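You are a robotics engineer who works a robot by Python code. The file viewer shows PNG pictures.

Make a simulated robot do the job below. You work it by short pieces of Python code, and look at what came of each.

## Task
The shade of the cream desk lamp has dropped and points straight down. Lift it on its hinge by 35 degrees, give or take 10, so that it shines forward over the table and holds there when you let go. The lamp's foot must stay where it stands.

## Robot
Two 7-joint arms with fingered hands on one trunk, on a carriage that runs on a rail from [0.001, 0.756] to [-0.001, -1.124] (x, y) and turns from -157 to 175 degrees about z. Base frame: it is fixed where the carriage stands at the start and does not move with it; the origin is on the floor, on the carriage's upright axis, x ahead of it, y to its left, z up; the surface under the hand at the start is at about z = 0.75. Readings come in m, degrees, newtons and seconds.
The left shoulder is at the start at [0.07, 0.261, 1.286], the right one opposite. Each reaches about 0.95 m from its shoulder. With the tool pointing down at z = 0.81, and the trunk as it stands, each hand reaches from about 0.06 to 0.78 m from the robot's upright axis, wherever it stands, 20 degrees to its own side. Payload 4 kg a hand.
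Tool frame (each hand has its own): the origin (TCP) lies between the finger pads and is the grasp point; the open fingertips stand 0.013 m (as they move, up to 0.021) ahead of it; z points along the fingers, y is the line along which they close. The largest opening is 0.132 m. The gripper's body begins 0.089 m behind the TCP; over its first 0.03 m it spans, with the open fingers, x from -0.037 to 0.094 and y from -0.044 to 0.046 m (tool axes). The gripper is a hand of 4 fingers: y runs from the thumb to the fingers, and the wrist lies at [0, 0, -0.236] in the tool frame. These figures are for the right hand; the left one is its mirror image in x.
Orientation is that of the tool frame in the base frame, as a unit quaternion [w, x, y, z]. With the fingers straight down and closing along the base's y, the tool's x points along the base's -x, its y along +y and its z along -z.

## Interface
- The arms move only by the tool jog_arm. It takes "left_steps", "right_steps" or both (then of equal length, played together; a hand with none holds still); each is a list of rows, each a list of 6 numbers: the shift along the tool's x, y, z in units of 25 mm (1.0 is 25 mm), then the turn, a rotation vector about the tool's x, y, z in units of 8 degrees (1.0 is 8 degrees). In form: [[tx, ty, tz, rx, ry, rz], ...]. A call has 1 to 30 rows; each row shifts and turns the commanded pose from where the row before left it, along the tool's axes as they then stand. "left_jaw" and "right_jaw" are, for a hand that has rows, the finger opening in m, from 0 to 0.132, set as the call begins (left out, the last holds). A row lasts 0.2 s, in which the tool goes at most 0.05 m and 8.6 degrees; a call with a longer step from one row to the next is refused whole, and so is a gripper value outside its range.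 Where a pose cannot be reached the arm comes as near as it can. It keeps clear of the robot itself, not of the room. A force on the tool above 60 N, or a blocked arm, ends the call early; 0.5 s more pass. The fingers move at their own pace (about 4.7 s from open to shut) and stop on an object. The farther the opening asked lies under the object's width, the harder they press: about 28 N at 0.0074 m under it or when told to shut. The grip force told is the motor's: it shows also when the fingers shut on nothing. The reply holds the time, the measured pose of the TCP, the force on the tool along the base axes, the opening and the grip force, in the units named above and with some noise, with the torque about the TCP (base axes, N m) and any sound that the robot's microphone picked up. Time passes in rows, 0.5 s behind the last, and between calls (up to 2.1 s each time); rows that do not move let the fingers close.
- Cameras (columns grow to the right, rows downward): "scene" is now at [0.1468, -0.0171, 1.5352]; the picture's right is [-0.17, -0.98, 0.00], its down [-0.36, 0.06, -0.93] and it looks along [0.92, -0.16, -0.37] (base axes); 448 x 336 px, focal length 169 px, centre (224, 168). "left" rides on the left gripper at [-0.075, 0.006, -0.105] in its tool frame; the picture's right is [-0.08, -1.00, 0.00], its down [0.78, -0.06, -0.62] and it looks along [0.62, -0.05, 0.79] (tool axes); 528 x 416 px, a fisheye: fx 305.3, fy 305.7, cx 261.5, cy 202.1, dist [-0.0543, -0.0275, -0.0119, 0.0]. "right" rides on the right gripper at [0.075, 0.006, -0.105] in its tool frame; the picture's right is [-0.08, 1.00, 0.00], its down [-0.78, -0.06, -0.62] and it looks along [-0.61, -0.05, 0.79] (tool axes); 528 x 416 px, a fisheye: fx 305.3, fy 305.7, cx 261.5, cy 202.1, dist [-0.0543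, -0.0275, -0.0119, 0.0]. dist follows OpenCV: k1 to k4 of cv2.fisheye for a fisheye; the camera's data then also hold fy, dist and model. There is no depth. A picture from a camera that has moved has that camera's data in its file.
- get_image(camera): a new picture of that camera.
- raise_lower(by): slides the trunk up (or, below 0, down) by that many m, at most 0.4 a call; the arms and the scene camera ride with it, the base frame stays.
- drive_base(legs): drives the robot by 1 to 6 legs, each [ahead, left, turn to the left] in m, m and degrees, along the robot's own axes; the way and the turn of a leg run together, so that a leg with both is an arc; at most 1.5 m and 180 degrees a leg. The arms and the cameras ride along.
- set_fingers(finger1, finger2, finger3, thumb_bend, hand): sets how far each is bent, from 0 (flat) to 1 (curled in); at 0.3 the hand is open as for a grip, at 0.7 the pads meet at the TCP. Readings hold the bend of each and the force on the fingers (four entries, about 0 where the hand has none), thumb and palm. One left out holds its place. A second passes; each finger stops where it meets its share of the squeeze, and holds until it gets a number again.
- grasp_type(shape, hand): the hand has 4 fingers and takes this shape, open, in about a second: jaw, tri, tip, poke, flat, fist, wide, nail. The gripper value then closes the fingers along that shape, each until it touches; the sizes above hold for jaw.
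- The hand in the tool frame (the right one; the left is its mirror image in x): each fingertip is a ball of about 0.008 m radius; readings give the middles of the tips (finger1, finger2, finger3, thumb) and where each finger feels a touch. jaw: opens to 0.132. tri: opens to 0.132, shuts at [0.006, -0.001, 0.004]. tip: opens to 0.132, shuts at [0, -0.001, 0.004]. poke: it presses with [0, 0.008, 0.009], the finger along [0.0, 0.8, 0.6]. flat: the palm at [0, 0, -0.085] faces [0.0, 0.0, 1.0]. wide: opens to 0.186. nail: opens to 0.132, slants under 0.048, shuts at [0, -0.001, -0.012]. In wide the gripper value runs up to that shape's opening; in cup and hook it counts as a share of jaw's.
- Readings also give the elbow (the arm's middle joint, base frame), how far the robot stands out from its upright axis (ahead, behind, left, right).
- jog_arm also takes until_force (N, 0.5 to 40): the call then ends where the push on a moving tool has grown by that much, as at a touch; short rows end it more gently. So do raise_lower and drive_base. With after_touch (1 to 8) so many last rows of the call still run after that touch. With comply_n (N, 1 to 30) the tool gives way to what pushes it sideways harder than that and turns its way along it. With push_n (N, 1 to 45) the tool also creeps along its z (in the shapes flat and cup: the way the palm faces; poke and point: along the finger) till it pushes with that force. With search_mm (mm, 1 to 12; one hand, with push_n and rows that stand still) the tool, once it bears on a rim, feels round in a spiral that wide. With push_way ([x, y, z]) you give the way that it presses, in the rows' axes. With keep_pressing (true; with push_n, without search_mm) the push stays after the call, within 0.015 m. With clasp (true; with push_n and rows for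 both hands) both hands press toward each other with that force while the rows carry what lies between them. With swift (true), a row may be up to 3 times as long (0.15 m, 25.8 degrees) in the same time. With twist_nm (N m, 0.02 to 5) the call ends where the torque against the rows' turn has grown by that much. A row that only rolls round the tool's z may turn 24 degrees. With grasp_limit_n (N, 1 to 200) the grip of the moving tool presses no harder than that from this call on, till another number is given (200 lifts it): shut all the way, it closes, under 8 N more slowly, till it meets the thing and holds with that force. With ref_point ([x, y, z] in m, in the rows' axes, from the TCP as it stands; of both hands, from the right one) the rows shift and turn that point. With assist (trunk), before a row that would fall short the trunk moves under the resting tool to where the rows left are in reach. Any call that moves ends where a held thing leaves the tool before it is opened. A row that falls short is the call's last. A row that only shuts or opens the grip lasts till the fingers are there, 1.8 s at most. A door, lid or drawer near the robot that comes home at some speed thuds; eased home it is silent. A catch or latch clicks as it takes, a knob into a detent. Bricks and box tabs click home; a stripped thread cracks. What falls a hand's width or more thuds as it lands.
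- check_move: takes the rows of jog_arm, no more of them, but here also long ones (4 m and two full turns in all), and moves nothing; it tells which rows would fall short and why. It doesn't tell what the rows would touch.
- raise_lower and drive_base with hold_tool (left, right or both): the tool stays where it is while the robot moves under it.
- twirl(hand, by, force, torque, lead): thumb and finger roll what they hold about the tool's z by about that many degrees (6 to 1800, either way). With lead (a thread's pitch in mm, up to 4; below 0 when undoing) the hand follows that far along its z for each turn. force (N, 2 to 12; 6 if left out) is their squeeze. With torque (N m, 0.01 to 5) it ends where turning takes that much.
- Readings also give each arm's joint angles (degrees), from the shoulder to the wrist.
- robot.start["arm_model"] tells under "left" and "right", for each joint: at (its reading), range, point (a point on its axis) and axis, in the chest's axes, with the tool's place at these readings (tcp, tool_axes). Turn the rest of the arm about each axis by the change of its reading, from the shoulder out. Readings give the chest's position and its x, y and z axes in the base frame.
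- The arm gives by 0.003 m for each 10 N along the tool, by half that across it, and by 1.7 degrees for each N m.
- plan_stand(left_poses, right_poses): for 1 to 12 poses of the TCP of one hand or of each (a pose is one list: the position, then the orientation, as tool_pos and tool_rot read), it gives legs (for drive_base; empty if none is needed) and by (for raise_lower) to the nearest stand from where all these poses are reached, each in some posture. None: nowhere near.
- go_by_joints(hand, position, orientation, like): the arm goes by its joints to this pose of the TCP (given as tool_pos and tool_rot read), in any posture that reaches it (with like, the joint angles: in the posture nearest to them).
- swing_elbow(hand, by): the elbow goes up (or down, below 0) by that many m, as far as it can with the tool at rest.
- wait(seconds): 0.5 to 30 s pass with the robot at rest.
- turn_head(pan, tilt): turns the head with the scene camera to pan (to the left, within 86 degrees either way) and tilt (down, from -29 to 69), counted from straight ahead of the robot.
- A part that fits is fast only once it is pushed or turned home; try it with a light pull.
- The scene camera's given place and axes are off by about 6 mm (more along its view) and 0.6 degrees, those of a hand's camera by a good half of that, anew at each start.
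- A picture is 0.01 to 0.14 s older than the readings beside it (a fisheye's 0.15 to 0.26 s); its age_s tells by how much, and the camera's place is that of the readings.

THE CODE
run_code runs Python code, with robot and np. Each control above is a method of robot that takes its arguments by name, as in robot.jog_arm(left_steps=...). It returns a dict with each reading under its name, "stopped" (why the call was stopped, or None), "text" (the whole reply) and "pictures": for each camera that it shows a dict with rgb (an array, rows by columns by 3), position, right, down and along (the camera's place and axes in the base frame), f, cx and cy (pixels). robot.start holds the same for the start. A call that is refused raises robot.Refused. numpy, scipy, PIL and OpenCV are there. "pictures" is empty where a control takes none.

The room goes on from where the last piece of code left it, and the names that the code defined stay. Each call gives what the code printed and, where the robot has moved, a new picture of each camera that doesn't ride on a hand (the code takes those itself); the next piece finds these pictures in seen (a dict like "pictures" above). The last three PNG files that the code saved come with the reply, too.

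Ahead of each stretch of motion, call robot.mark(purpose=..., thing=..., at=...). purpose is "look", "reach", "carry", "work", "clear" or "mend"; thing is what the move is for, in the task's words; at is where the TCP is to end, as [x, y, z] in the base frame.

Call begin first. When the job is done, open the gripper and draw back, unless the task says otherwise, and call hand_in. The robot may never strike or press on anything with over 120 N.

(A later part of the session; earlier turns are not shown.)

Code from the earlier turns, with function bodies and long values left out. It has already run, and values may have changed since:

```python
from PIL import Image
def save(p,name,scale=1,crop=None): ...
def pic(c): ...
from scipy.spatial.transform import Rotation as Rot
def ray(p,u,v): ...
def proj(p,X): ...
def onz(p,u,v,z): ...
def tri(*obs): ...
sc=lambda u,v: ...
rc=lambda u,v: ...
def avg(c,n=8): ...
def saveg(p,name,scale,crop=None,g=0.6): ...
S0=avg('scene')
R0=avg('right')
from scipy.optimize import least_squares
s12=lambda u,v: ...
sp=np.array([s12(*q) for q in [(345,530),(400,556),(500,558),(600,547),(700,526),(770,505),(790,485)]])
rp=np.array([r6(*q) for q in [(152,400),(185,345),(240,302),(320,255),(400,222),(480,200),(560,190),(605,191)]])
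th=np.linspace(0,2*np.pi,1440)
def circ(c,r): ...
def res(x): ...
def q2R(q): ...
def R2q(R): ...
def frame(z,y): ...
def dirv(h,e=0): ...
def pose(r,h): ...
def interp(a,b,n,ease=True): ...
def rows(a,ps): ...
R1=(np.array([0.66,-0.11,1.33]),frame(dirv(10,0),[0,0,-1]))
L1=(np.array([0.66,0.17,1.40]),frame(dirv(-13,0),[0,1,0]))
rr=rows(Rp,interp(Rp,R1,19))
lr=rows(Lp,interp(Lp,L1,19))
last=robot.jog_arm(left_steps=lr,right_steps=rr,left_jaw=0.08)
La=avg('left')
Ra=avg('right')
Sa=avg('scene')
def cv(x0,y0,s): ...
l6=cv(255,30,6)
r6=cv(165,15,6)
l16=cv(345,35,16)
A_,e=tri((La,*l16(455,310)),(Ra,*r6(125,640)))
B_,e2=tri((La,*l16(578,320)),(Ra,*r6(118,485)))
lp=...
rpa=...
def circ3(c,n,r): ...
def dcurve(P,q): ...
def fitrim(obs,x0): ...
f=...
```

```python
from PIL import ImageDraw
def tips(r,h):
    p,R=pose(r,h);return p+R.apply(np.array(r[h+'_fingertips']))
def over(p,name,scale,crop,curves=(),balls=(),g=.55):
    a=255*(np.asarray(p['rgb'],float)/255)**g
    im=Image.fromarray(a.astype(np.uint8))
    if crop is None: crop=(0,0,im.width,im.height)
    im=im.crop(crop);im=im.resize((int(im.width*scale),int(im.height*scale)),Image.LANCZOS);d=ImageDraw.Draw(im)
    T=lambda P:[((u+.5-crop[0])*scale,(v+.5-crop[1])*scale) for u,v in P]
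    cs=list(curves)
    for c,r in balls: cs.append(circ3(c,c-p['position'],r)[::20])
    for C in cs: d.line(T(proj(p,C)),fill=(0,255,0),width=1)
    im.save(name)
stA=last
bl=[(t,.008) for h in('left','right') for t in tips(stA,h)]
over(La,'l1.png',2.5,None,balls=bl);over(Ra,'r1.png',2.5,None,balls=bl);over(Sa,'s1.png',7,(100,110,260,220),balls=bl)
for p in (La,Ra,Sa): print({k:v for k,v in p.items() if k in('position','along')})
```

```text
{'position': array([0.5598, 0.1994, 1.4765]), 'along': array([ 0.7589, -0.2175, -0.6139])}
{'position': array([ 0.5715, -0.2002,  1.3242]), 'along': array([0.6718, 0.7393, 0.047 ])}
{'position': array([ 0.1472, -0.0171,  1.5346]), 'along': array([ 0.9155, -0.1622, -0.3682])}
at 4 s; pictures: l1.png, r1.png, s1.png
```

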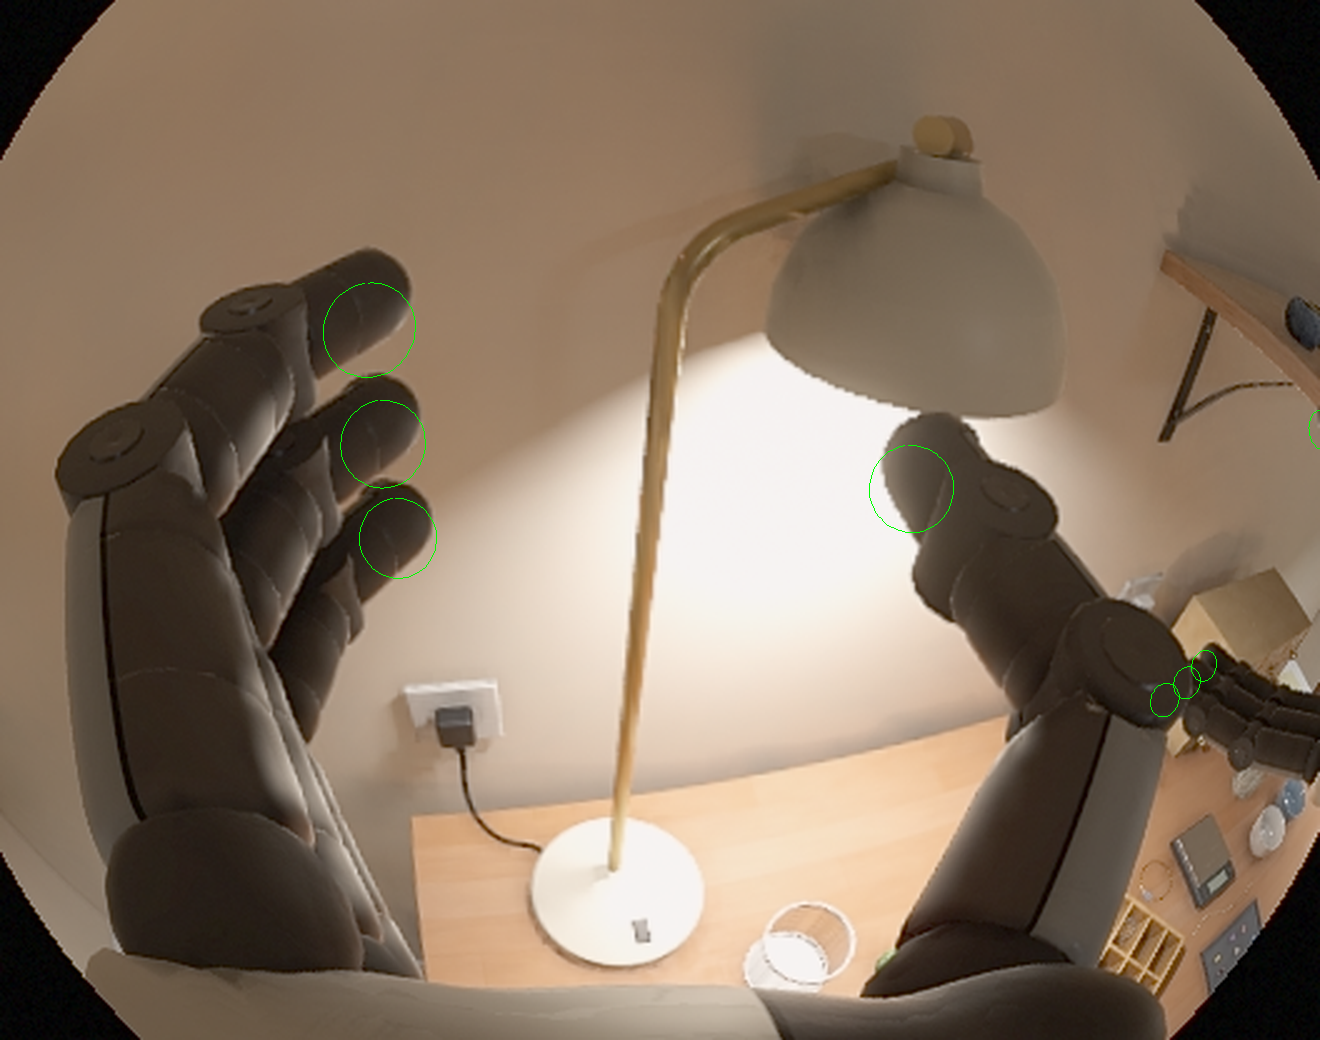

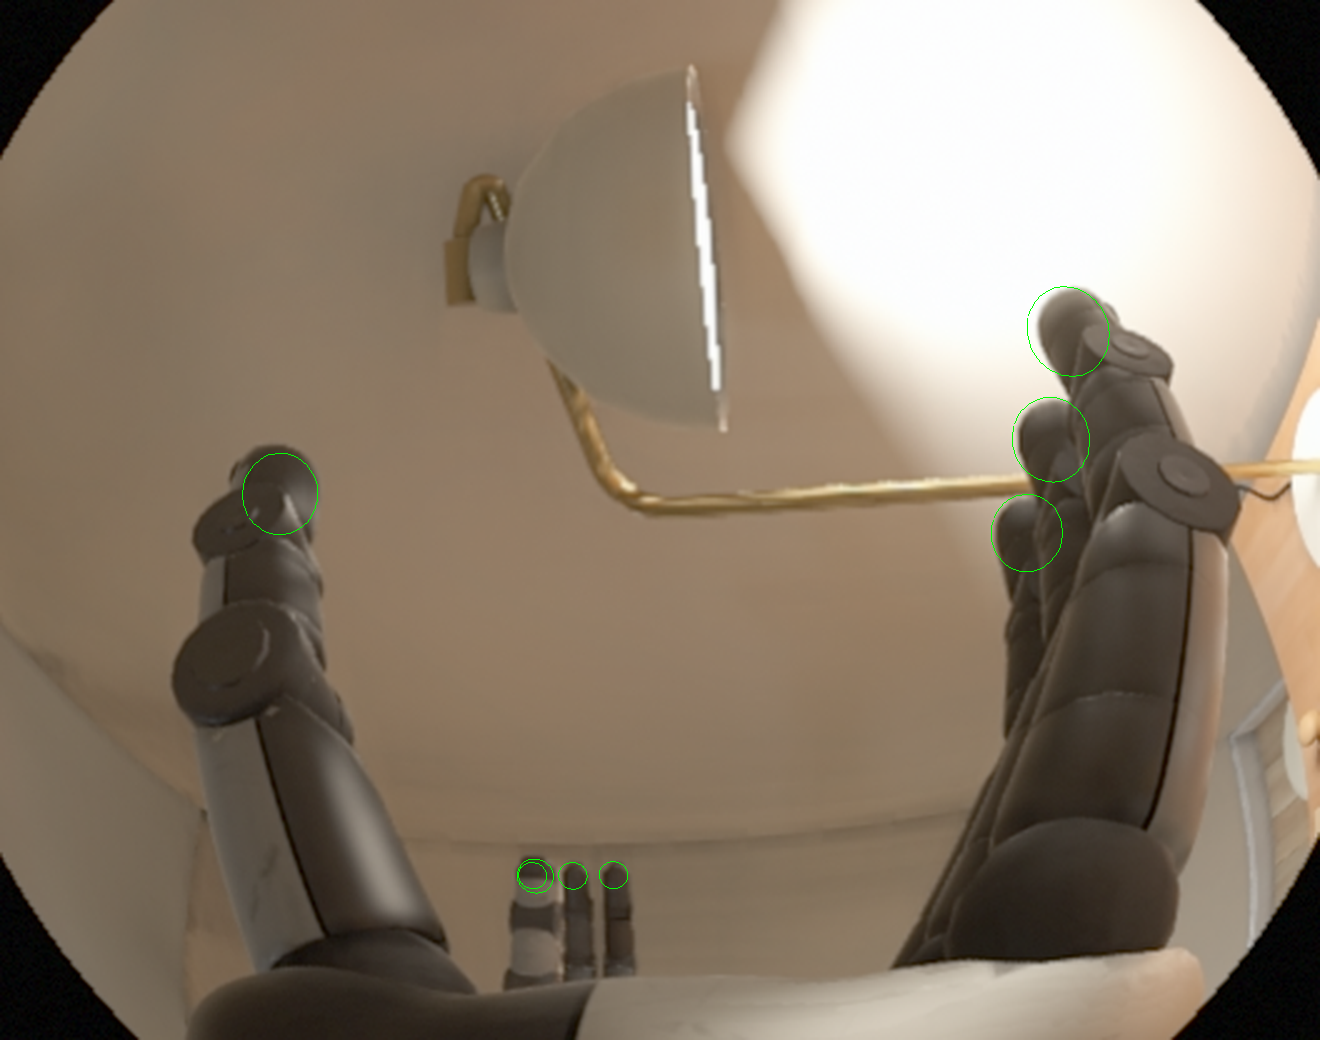

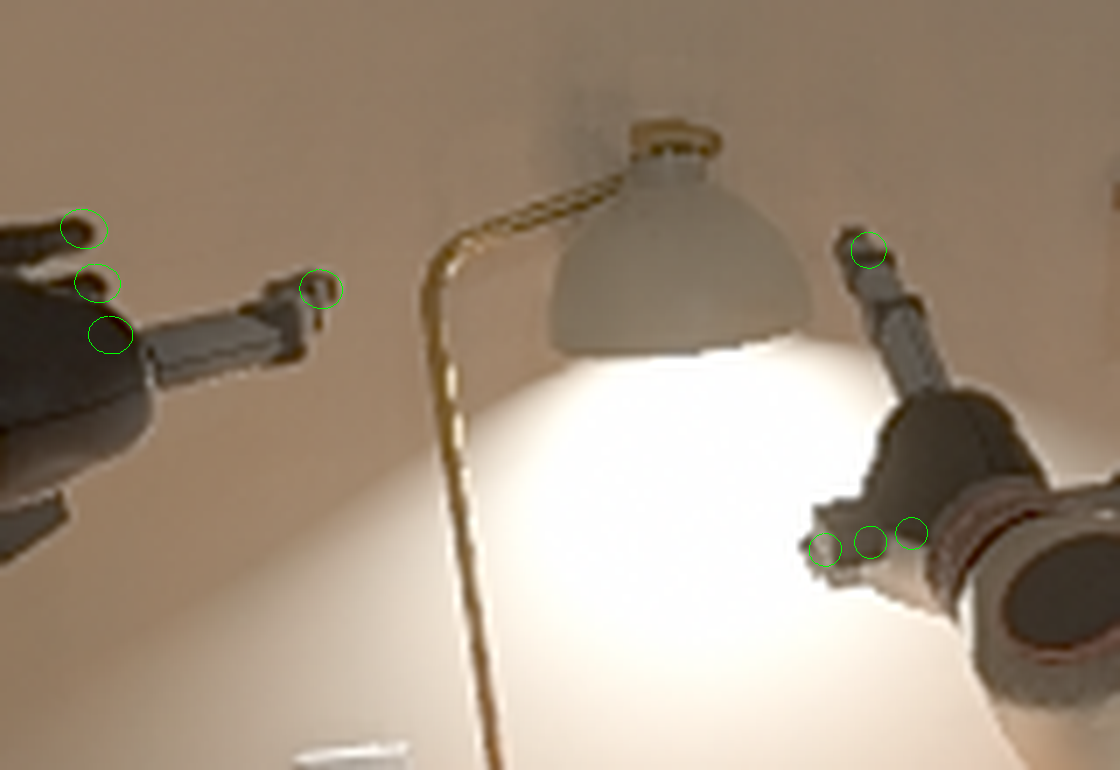

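```python
def corr(p,d):
    q=dict(p);M=np.stack([p['right'],p['down'],p['along']],1)
    M=Rot.from_matrix(M).as_matrix()
    q['position']=p['position']+M@d[:3];M2=M@Rot.from_rotvec(d[3:6]).as_matrix()
    q['right'],q['down'],q['along']=M2.T;return q
c25=cv(0,0,2.5);c2=cv(0,0,2);s7=cv(100,110,7);s5=cv(120,110,5);c3=cv(0,0,3)
TL,TR=tips(stA,'left'),tips(stA,'right')
th=np.linspace(0,2*np.pi,361)
def sdist(P,q):
    a=P[:-1];d=P[1:]-a;t=np.clip(((q-a)*d).sum(1)/((d*d).sum(1)+1e-12),0,1)
    e=a+d*t[:,None]-q;n=np.linalg.norm(e,axis=1);i=n.argmin()
    return n[i]*np.sign(d[i,0]*e[i,1]-d[i,1]*e[i,0])
def res(x):
    dl,dr,ds=x[:6],x[6:12],x[12:18];la=corr(La,dl);ra=corr(Ra,dr);r0=corr(R0,dr);s0=corr(S0,ds)
    H=x[18:21];hd,tilt,dep,rad,hl=x[21:26];sb=x[26:29];sw=x[29:32];dc=x[32:35];sh=x[35:38]
    a=dirv(hd);fw=dirv(hd+90);n=fw*np.sin(np.radians(tilt))-np.array([0,0,1])*np.cos(np.radians(tilt))
    o=[dl[:3]/.0035,dl[3:]/.006,dr[:3]/.0035,dr[3:]/.006,ds[:3]/.006,ds[3:]/.01]
    def pt(p,X,uv,s): o.append((proj(p,X)[0]-uv)/s)
    for X,uv in zip(TL,[(368,290),(381,412),(394,518),(925,453)]): pt(la,X,c25(*uv),3)
    for X,uv in zip(TR,[(1077,329),(1056,438),(1030,531),(277,486)]): pt(ra,X,c25(*uv),3)
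    pt(ra,TL[1],c25(577,876),1.2);pt(ra,TL[2],c25(617,876),1.2);pt(la,TR[0],c25(1212,658),2)
    pt(s0,TL[0],s7(75,232),1);pt(s0,TL[1],s7(86,286),1)
    pt(la,H+a*hl,l16(455,310),.6);pt(la,H-a*hl,l16(578,320),.8);pt(ra,H+a*hl,r6(125,640),.8);pt(ra,H-a*hl,r6(118,485),.8)
    C=circ3(H+n*dep,n,rad)
    for p,pts,s in [(la,lp,.7),(ra,rpa,.7),(s0,sp,1),(r0,rp,1)]:
        P=proj(p,C);o.append(np.array([sdist(P,q) for q in pts])/s)
    pt(s0,sb,s5(277,720),1);pt(r0,sb,c2(744,303),1);pt(la,sb,c25(614,868),1)
    pt(s0,sw,s5(285,778),.7);pt(r0,sw,c2(738,260),.7);pt(la,sw,c25(641,930),.7)
    pt(s0,dc,s5(110,695),1);pt(la,dc,c25(413,817),1);o.append([(dc[2]-.75)/.01])
    pt(s0,sh,c3(778,409),1);pt(r0,sh,c2(410,724),1.5);pt(la,sh,c25(1166,252),1)
    St=np.array([[sb[0],sb[1],z] for z in np.linspace(.77,1.4,60)])
    for p,pts in ((la,[l6(80,600),l6(52,880),c25(641,620),c25(623,790)]),(ra,[r6(640,1122),r6(820,1115),c25(1000,486),c25(1280,468)]),(s0,[s12(140,450),s12(155,560),s12(172,700)]),(r0,[c2(795,395)])):
        P=proj(p,St);o.append(np.array([sdist(P,np.array(q)) for q in pts])/.8)
    return np.concatenate(o)
x0=np.r_[np.zeros(18),.892,-.027,1.428,128,5,.12,.085,.016,.86,.118,.77,.784,.105,.77,.945,.316,.75,.997,-.36,1.36]
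fit=least_squares(res,x0,x_scale=np.r_[np.ones(21)*.005,2,2,np.ones(15)*.005],loss='soft_l1')
X=fit.x;sd=np.sqrt(np.diag(np.linalg.inv(fit.jac.T@fit.jac)))
print(X[:18].reshape(3,6));print(X[18:26],sd[18:26]);print(X[26:].reshape(-1,3),sd[26:29]);print(np.round(fit.fun,1))
dl,dr,ds=X[:6],X[6:12],X[12:18];H=X[18:21];hd,tilt0,dep,rad,hl=X[21:26];sb=X[26:29]
ax=dirv(hd);fw=dirv(hd+90);UP=np.array([0,0,1.])
def nrm(t): return fw*np.sin(np.radians(t))-UP*np.cos(np.radians(t))
def rimc(t): return circ3(H+nrm(t)*dep,nrm(t),rad)
St=np.array([[sb[0],sb[1],z] for z in np.linspace(.77,1.35,60)])
cs=[rimc(tilt0),St,np.array([H+ax*hl,H-ax*hl])]
over(corr(La,dl),'l1.png',3,(200,30,440,400),cs);over(corr(Ra,dr),'r1.png',5,(165,15,405,215),cs)
```

```text
[[-0.0012  0.0039  0.004  -0.0107  0.0021 -0.006 ]
 [-0.0004  0.0002  0.0016 -0.0005 -0.003  -0.    ]
 [ 0.0031 -0.0007 -0.0044 -0.0011  0.0065 -0.0002]]
[  0.8898  -0.0265   1.427  128.3174   5.8346   0.1191   0.0862   0.0164] [0.0015 0.0011 0.001  1.9037 0.2797 0.0008 0.0008 0.0007]
[[ 0.8571  0.1153  0.7736]
 [ 0.7886  0.1034  0.7623]
 [ 0.9518  0.315   0.7473]
 [ 0.9784 -0.3597  1.3681]] [0.0012 0.0011 0.0053]
[-0.3  1.1  1.1 -1.8  0.3 -1.  -0.1  0.   0.4 -0.1 -0.5 -0.   0.5 -0.1
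 -0.7 -0.1  0.7 -0.   0.1  0.3 -0.  -0.1  0.2 -1.1 -0.2  1.  -0.1 -0.1
  0.4 -0.   0.5  0.2  0.4  0.9 -0.6  0.2 -0.3 -0.1 -0.7 -0.3 -0.2 -0.
  0.2 -0.   0.1  0.1  0.  -1.1  0.4  0.   0.3 -0.   0.5 -0.  -0.7 -0.5
 -0.1  0.3  0.3 -0.1 -0.1  0.3  0.3 -0.  -0.2 -0.1  0.3  0.3  0.  -0.1
 -0.6 -0.2  0.4 -0.5 -0.1  0.4  0.3  0.1 -0.1  0.1 -0.5  0.4 -0.3 -0.6
 -0.3 -0.1 -0.1 -0.2  0.   0.2 -0.3 -0.3 -0.   0.6  0.1  0.2  0.8  0.2
  1.   0.1  0.3 -0.3 -0.3  0.1  0.1 -0.3  0.3 -0.   0.2  1.1 -0.1  0.6
  0.  -0.2 -0.2  0.2 -0.5  0.4  0.2  0.1 -0.2 -0.2  0.1 -0.5]
at 4 s; pictures: l1.png, r1.png
```

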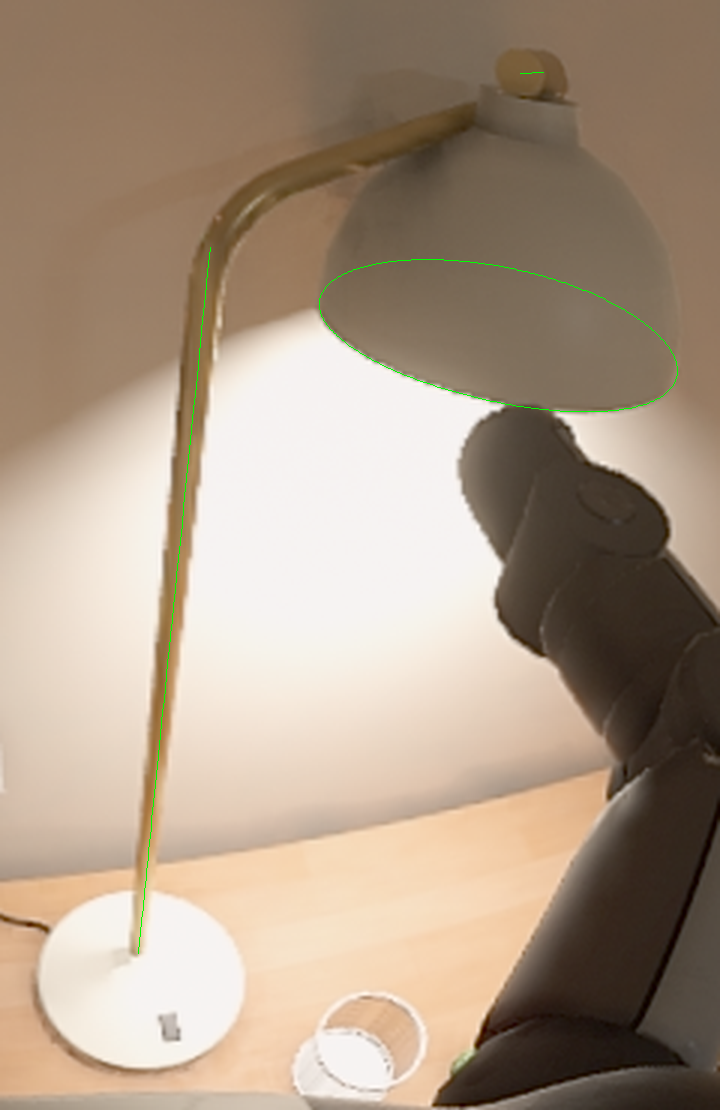

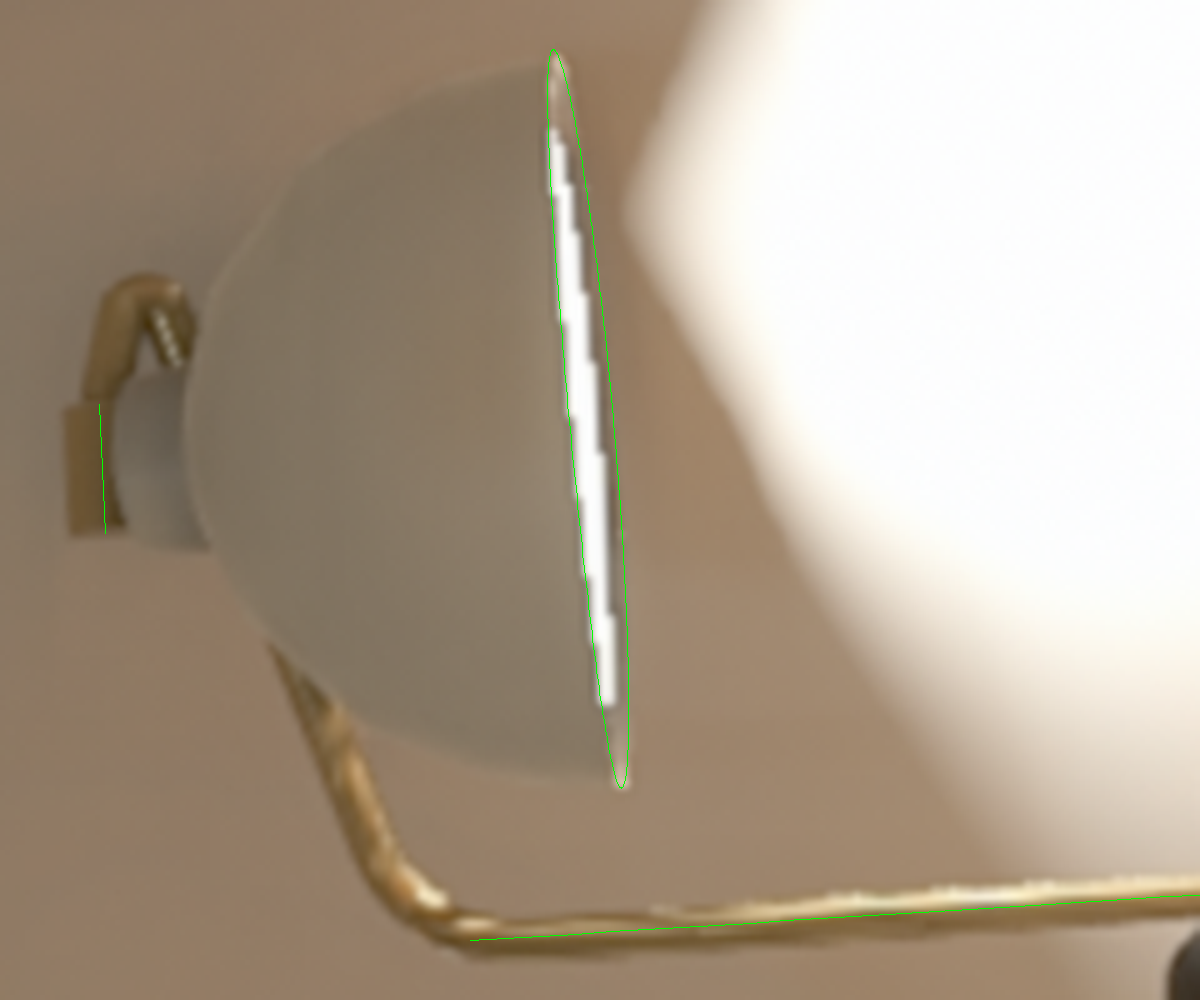

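```python
def rimpt(t):
    t=np.radians(t);return H+(fw*np.sin(t)-UP*np.cos(t))*dep+(fw*np.cos(t)+UP*np.sin(t))*rad
def bez(a,mid,b,n,rot_done=.8):
    out=[];rv=(a[1].inv()*b[1]).as_rotvec()
    for i in range(1,n+1):
        s=i/n;s=0.4*s+0.6*(3*s*s-2*s**3)
        out.append(((1-s)**2*a[0]+2*s*(1-s)*mid+s*s*b[0],a[1]*Rot.from_rotvec(rv*min(1,s/rot_done))))
    return out
def meas(n=8):
    rs=[robot.get_image(camera='scene') for i in range(n)]
    return rs
r_=robot.get_image(camera='scene');print([k for k in r_])
def campose(p,h):
    # tool pose from the averaged camera data
    R=pose(last,h)[1];off=np.array([-.075 if h=='left' else .075,.006,-.105]);return p['position']-R.apply(off),R
print(campose(La,'left')[0],pose(last,'left')[0],campose(Ra,'right')[0],pose(last,'right')[0])
RL=frame(dirv(-13),[0,1,0]);RR=frame(dirv(35),[0,0,-1])
L2=(np.array([sb[0],sb[1],1.20])-RL.apply([0,-.001,.002]),RL)
cpt=np.array([0,.066,-.007])   # where the rim is to rest on the fingers (tool frame)
def Rt(t): return (rimpt(t)-RR.apply(cpt),RR)
R2=(Rt(tilt0)[0]-UP*.012,RR)
lr=rows(L1,bez(L1,L2[0]-dirv(-13)*.14,L2,16));rr=rows(R1,bez(R1,R2[0]-dirv(25)*.06-UP*.015,R2,16))
print(L2[0],R2[0],rimpt(tilt0),rimpt(40))
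print(robot.check_move(left_steps=lr+[[0]*6]*5,right_steps=rr+rows(R2,[Rt(t) for t in (6,15,25,35,45)]))['text'])
```

```text
['stopped', 'text', 'taken', 'pictures']
[0.661  0.1705 1.4016] [0.6611 0.1725 1.4007] [ 0.6621 -0.1083  1.3298] [ 0.6613 -0.1093  1.329 ]
[0.8554 0.1167 1.2   ] [ 0.8188 -0.0832  1.3713] [ 0.813  -0.0872  1.3173] [ 0.7779 -0.1149  1.3912]
every row is in reach
left fingertips at the last pose, as now bent (base frame): [[0.872, 0.164, 1.225], [0.872, 0.164, 1.202], [0.872, 0.164, 1.179], [0.847, 0.07, 1.202]]
right fingertips at the last pose, as now bent (base frame): [[0.799, -0.129, 1.396], [0.786, -0.11, 1.396], [0.773, -0.091, 1.396], [0.785, -0.11, 1.545]]
at 4 s; pictures: scene
```

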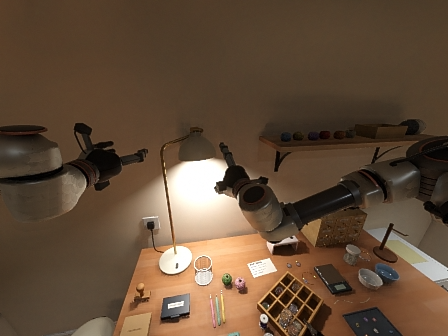

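```python
L1m=(np.array([.661,.1707,1.401]),L1[1]);R1m=(np.array([.6617,-.1087,1.3296]),R1[1])
lr=rows(L1m,bez(L1m,L2[0]-dirv(-13)*.14,L2,16));rr=rows(R1m,bez(R1m,R2[0]-dirv(25)*.06-UP*.015,R2,16))
robot.mark(purpose='reach',thing='lamp shade (right fingers under its rim, left hand round the stem)',at=R2[0].tolist())
last=robot.jog_arm(left_steps=lr,right_steps=rr,left_jaw=0.045)
print(last['text'])
Lb=corr(avg('left'),dl);Rb=corr(avg('right'),dr)
bl=[(t,.008) for h in('left','right') for t in tips(last,h)]
over(Lb,'l1.png',2,None,cs,bl);over(Rb,'r1.png',2,None,cs,bl)
```

```text
time: 10.0
left_tool_pos: [0.853, 0.1178, 1.2009]
left_tool_rot: [0.703, 0.079, 0.702, -0.081]
left_wrist_force: [0.0, 0.4, 0.4]
left_ft_torque: [-0.03, 0.01, 0.0]
left_finger_gap: 0.046
left_grip_force: 0.2
left_shape: jaw
left_bend: [0.56, 0.56, 0.56, 0.56]
left_finger forces: [0.0, 0.0, 0.1, 0.0, 0.0, 0.0]
left_fingertips: [[-0.0232, 0.0307, 0.0046], [0.0003, 0.0312, 0.0049], [0.0233, 0.031, 0.0049], [0.0001, -0.0322, 0.0032]]
left_joint angles: [41.5, -5.8, 2.4, 80.3, -160.6, 34.4, -112.1]
left_elbow: [0.3355, 0.2252, 1.029]
right_tool_pos: [0.8179, -0.0858, 1.3711]
right_tool_rot: [-0.625, 0.629, -0.327, 0.327]
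right_wrist_force: [0.5, -0.1, 0.4]
right_ft_torque: [0.01, 0.01, -0.02]
right_finger_gap: 0.1321
right_grip_force: 0.0
right_shape: jaw
right_bend: [0.3, 0.3, 0.3, 0.3]
right_finger forces: [0.0, 0.0, 0.0, 0.0, 0.1, 0.1]
right_fingertips: [[0.0222, 0.0738, 0.0053], [-0.0002, 0.0742, 0.0044], [-0.0238, 0.0745, 0.0051], [-0.0009, -0.0749, 0.004]]
right_joint angles: [102.4, 35.9, -105.1, 81.1, -23.1, -10.2, -55.4]
right_elbow: [0.3839, -0.4522, 1.3469]
left joints allow a turn about the tool's z of: [80.0, -30.0]
right joints allow a turn about the tool's z of: [360.0, -200.0]
trunk travel left (down, up): [-0.764, 0.176]
robot x, y, heading: [-0.0012, 0.0008, 0.0]
stands out: [0.877, 0.218, 0.966, 1.334]
chest position: [-0.0002, 0.0005, 1.2872]
chest axes: [[1.0, 0.0, -0.0002], [0.0, 1.0, -0.0002], [0.0002, 0.0002, 1.0]]
head pan, tilt: [-10.0, 21.6]
at 10 s; pictures: scene, l1.png, r1.png
```

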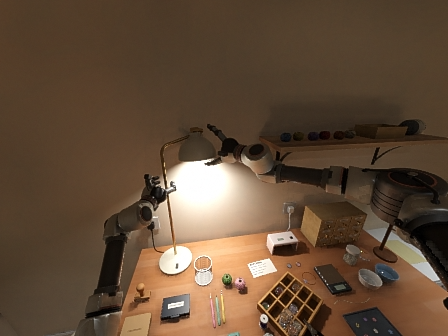

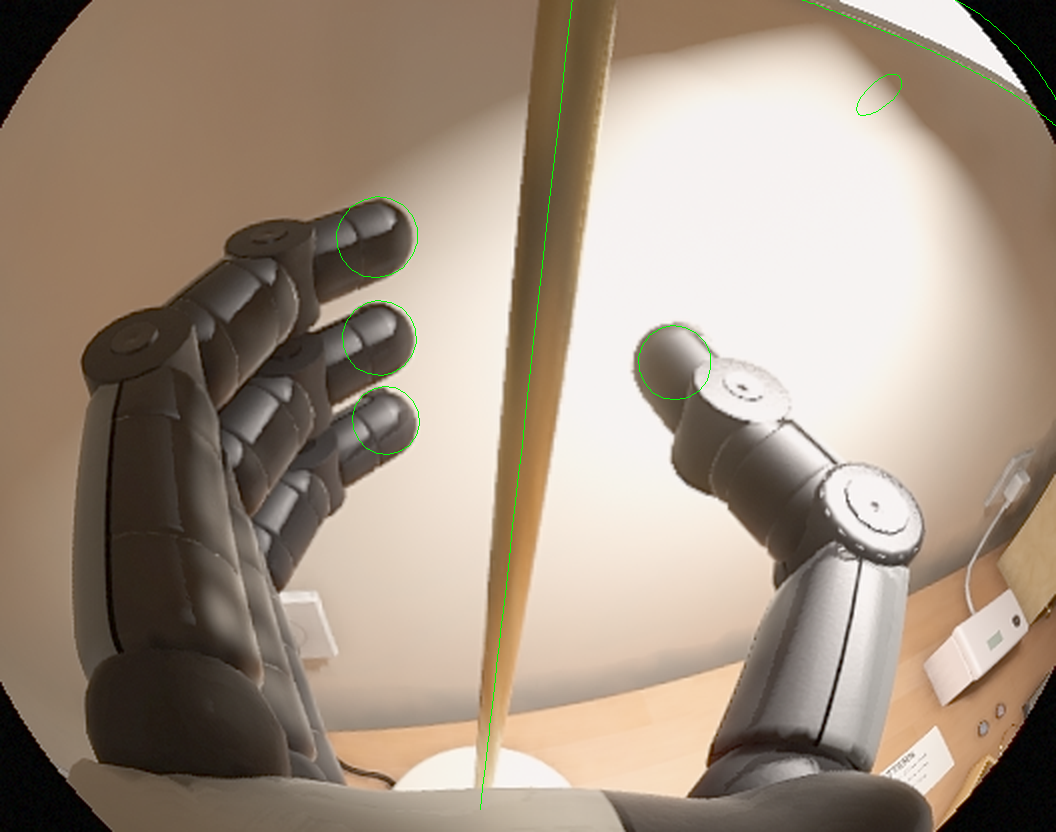

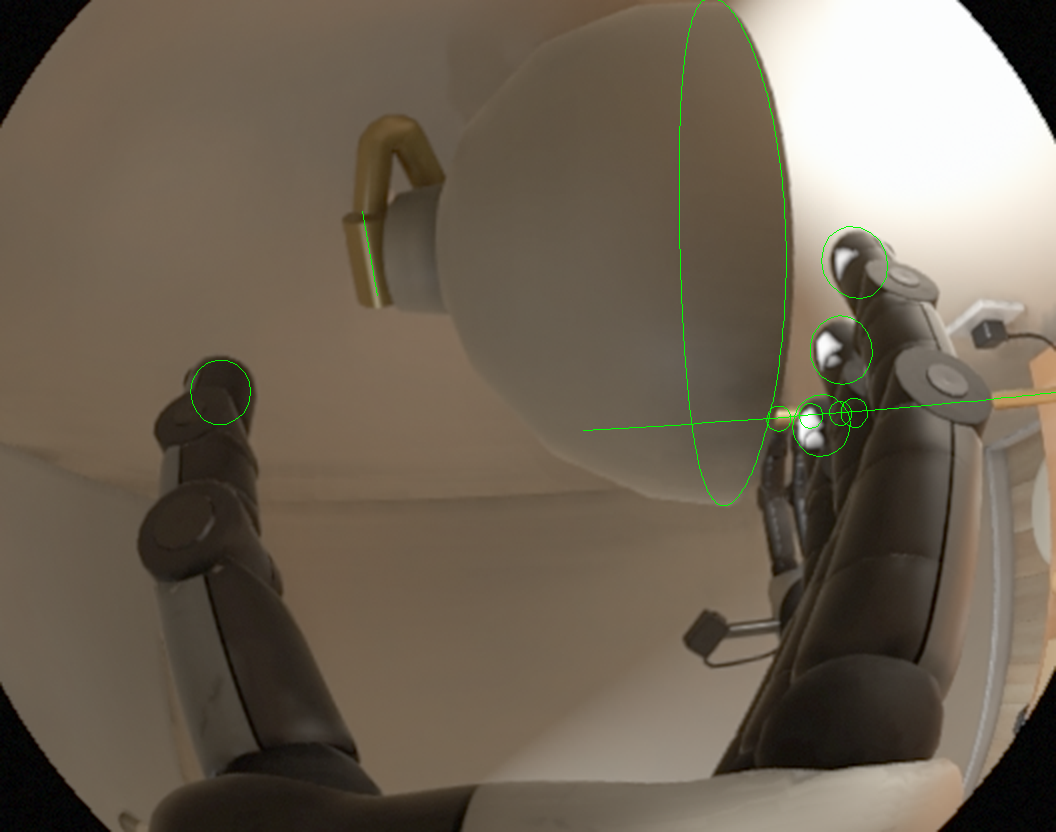

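```python
def tcp(h,n=8): return campose(avg(h,n),h)[0]
pl=tcp('left');e=RL.inv().apply(np.array([sb[0],sb[1],1.2])-pl);print(pl,e)
dz=float(np.clip(e[2]-.002,-.003,.003))
robot.mark(purpose='reach',thing='lamp stem (steady it so the foot stays)',at=(pl+RL.apply([0,-.002,dz])).tolist())
last=robot.jog_arm(left_steps=[[0,-.001/.025,dz/2/.025,0,0,0]]*2+[[0]*6]*6,left_jaw=0.0,grasp_limit_n=22)
def show(r,hs=('left','right')):
    print('stopped',r['stopped'],'t',r['time'])
    for h in hs:
        print(h,{k[len(h)+1:]:v for k,v in r.items() if k.startswith(h+'_') and k[len(h)+1:] not in('shape','joint angles','elbow')})
    print([l for l in r['text'].split('\n') if not l.startswith(('left','right','chest','head','trunk','robot','stands','time'))])
show(last)
Lc=corr(avg('left'),dl);over(Lc,'l1.png',2,None,cs)
```

```text
[0.8546 0.1164 1.2015] [ 0.0015 -0.0006  0.0027]
stopped None t 12.1
left {'tool_pos': [0.8543, 0.1178, 1.2001], 'tool_rot': [0.703, 0.078, 0.702, -0.081], 'wrist_force': [0.4, 1.4, 0.3], 'mean force': [-0.03, -0.02, 0.0], 'ft_torque': [-0.03, -0.02, 0.0], 'finger_gap': 0.0095, 'grip_force': 10.9, 'bend': [0.69, 0.69, 0.68, 0.65], 'finger forces': [1.1, 0.8, 0.8, 0.0, 1.1, 0.0], 'fingertips': [[-0.0231, 0.0098, 0.0057], [0.0004, 0.0094, 0.0068], [0.0234, 0.0104, 0.0062], [-0.0001, -0.018, 0.0039]], 'touch': [[-0.0232, 0.003, 0.0046], [-0.0005, 0.0033, 0.0041], [0.0234, 0.0043, 0.0038], [0.0003, -0.0091, 0.0026]]}
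right {'tool_pos': [0.8169, -0.0846, 1.3722], 'tool_rot': [-0.625, 0.629, -0.327, 0.327], 'wrist_force': [0.4, 0.2, 0.3], 'mean force': [0.06, 0.0, -0.05], 'ft_torque': [-0.01, 0.02, -0.01], 'finger_gap': 0.1321, 'grip_force': 0.1, 'bend': [0.3, 0.3, 0.3, 0.3], 'finger forces': [0.0, 0.0, 0.0, 0.1, 0.0, 0.1], 'fingertips': [[0.0222, 0.0738, 0.0053], [-0.0002, 0.0742, 0.0044], [-0.0238, 0.0745, 0.0051], [-0.0009, -0.0749, 0.004]]}
[]
at 12 s; pictures: scene, l1.png
```

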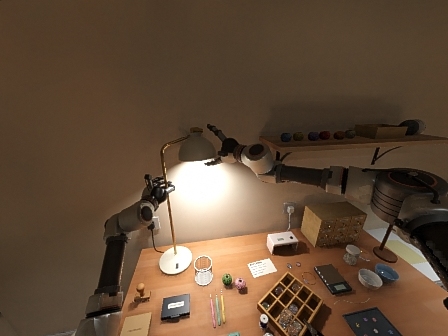

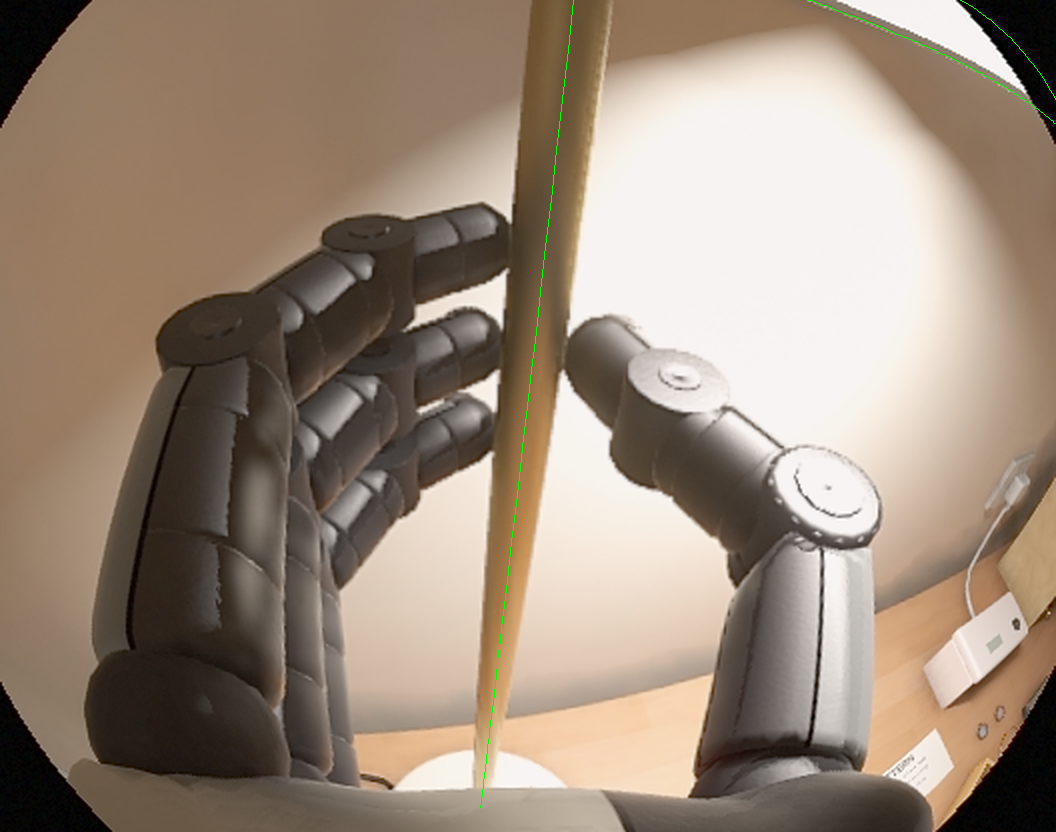

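```python
pr=tcp('right');print(pr)
path=[(pr+(Rt(tilt0)[0]-pr)*s,RR) for s in(.35,.7,1)]+[Rt(t) for t in np.linspace(tilt0,18,8)[1:]]
robot.mark(purpose='work',thing='lamp shade',at=Rt(40)[0].tolist())
last=robot.jog_arm(right_steps=rows((pr,RR),path),until_force=9)
show(last)
Lc=corr(avg('left',4),dl);Rc=corr(avg('right',4),dr)
cs2=[rimc(18),St,np.array([H+ax*hl,H-ax*hl])]
over(Lc,'l1.png',2,None,cs2);over(Rc,'r1.png',2,None,cs2)
```

```text
[ 0.8172 -0.0844  1.3717]
stopped None t 14.6
left {'tool_pos': [0.8549, 0.1167, 1.2003], 'tool_rot': [0.703, 0.078, 0.703, -0.08], 'wrist_force': [1.6, 0.6, 1.3], 'ft_torque': [-0.01, -0.02, 0.0], 'finger_gap': 0.0099, 'grip_force': 22.1, 'bend': [0.69, 0.69, 0.69, 0.66], 'finger forces': [6.2, 6.4, 6.2, 0.0, 18.9, 0.0], 'fingertips': [[-0.0231, 0.0105, 0.0048], [0.0002, 0.0095, 0.0051], [0.0229, 0.0099, 0.0046], [-0.0008, -0.0144, 0.0029]], 'touch': [[-0.0233, 0.0047, 0.002], [0.0, 0.0043, 0.003], [0.0227, 0.0046, 0.003], [-0.0003, -0.0077, 0.0017]]}
right {'tool_pos': [0.8015, -0.0979, 1.4047], 'tool_rot': [-0.625, 0.628, -0.328, 0.326], 'wrist_force': [-2.0, -0.2, -5.4], 'ft_torque': [-0.1, 0.16, 0.04], 'finger_gap': 0.1322, 'grip_force': 0.0, 'bend': [0.29, 0.29, 0.29, 0.29], 'finger forces': [1.4, 1.9, 2.0, 0.0, 0.0, 0.1], 'fingertips': [[0.0234, 0.0757, 0.0043], [-0.0002, 0.0751, 0.004], [-0.0227, 0.075, 0.0049], [-0.0009, -0.076, 0.004]], 'touch': [[0.0226, 0.0684, 0.0074], [-0.0003, 0.0693, 0.007], [-0.0234, 0.0689, 0.0066], None]}
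[]
at 15 s; pictures: scene, l1.png, r1.png
```

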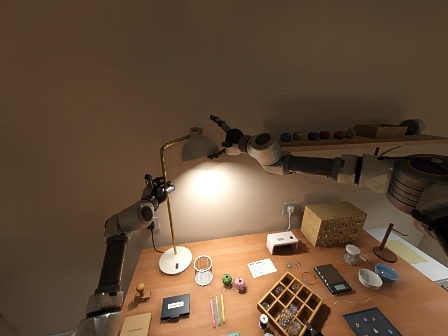

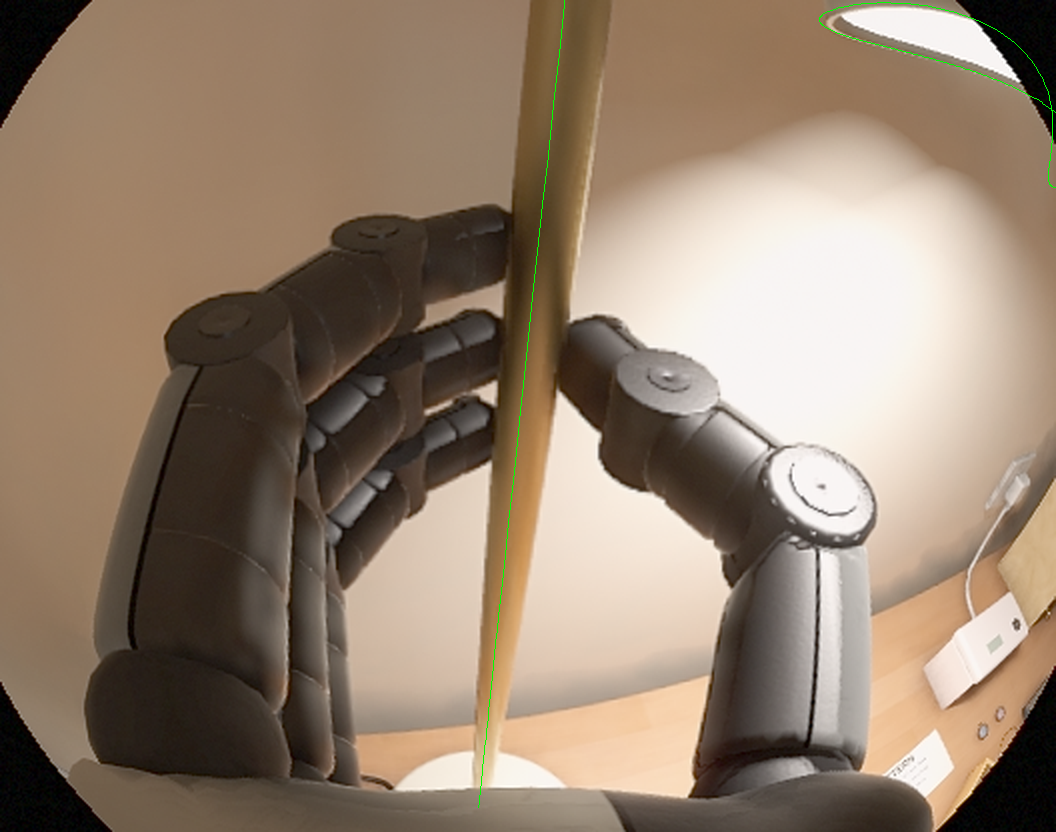

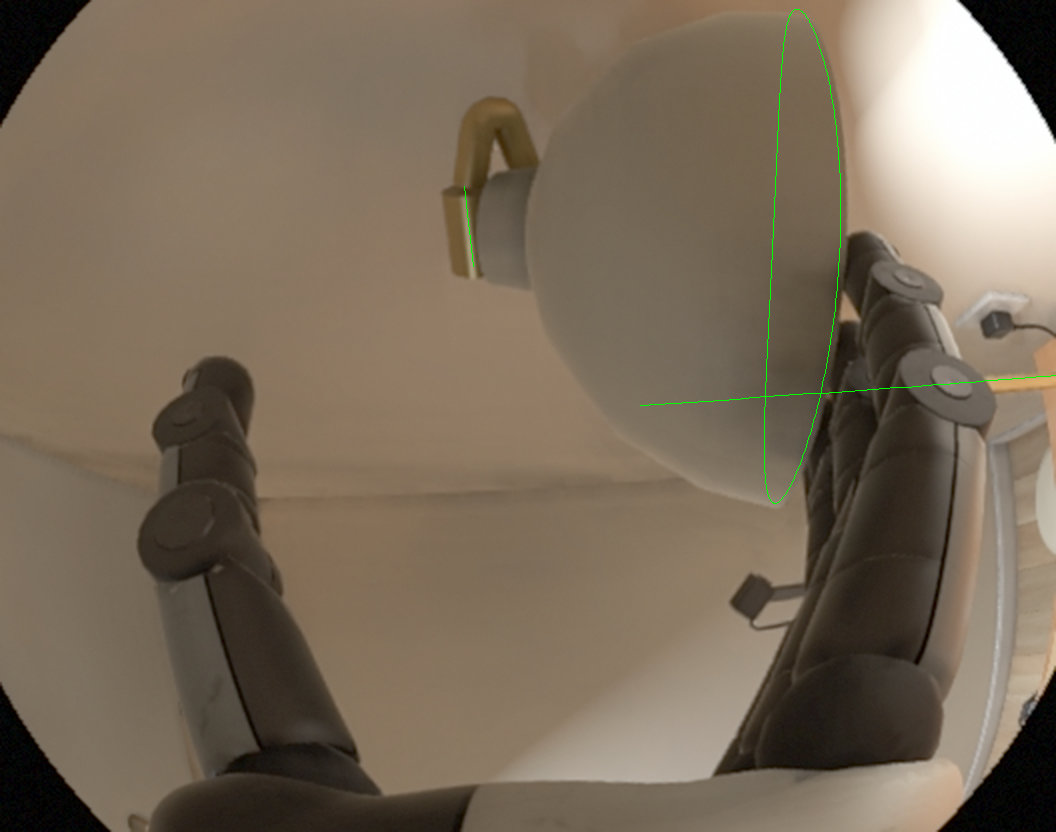

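```python
from scipy.optimize import brentq
pr=tcp('right');bt=np.array([0,.075,.0043]);B=pr+RR.apply(bt)
tn=brentq(lambda t:(B-H)@nrm(t)-dep-.0075,0,35);print('tilt from the touch',tn)
rad_dir=lambda t:fw*np.cos(np.radians(t))+UP*np.sin(np.radians(t))
rb=(B-H)@rad_dir(tn);ab=(B-H)@ax;print(rb,ab)
tn=float(np.clip(tn,17,19));db=(B-H)@nrm(tn);rb=(B-H)@rad_dir(tn)
def Bt(t): return (H+nrm(t)*db+rad_dir(t)*(rb-.003*np.radians(t-tn))+ax*ab-RR.apply(bt),RR)
path=[Bt(t) for t in np.linspace(tn,40,13)[1:]]
robot.mark(purpose='work',thing='lamp shade',at=path[-1][0].tolist())
last=robot.jog_arm(right_steps=rows((pr,RR),path),until_force=7)
show(last)
Lc=corr(avg('left',4),dl);Rc=corr(avg('right',4),dr);Sc=corr(avg('scene',4),ds)
cs2=[rimc(40),St,np.array([H+ax*hl,H-ax*hl])]
over(Lc,'l1.png',2,None,cs2);over(Rc,'r1.png',2,None,cs2);over(Sc,'s1.png',6,(130,105,260,285),cs2,g=.7)
```

```text
tilt from the touch 19.251532679956025
0.07087690414524626 -0.0015972197888965433
stopped None t 17.3
left {'tool_pos': [0.8549, 0.1167, 1.2003], 'tool_rot': [0.702, 0.079, 0.703, -0.08], 'wrist_force': [2.7, 1.2, 1.1], 'ft_torque': [0.01, 0.05, 0.02], 'finger_gap': 0.0099, 'grip_force': 21.6, 'bend': [0.69, 0.69, 0.69, 0.66], 'finger forces': [7.2, 6.3, 6.3, 0.0, 19.3, 0.1], 'fingertips': [[-0.0231, 0.0105, 0.0048], [0.0002, 0.0095, 0.0051], [0.0229, 0.0099, 0.0046], [-0.0008, -0.0144, 0.0029]], 'touch': [[-0.0234, 0.0048, 0.0029], [-0.0005, 0.0042, 0.0034], [0.0229, 0.0049, 0.0027], [-0.0002, -0.0083, 0.0021]]}
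right {'tool_pos': [0.7813, -0.1142, 1.448], 'tool_rot': [-0.623, 0.631, -0.327, 0.326], 'wrist_force': [-1.5, -1.3, -3.3], 'ft_torque': [-0.15, 0.06, 0.01], 'finger_gap': 0.132, 'grip_force': 0.1, 'bend': [0.3, 0.3, 0.3, 0.3], 'finger forces': [0.3, 1.1, 2.3, 0.0, 0.0, 0.1], 'fingertips': [[0.0232, 0.0739, 0.005], [-0.0005, 0.0732, 0.0048], [-0.0231, 0.0744, 0.0055], [-0.0009, -0.076, 0.004]], 'touch': [None, [0.0002, 0.0678, 0.0101], [-0.0227, 0.0694, 0.0097], None]}
[]
at 17 s; pictures: scene, l1.png, r1.png, s1.png
```

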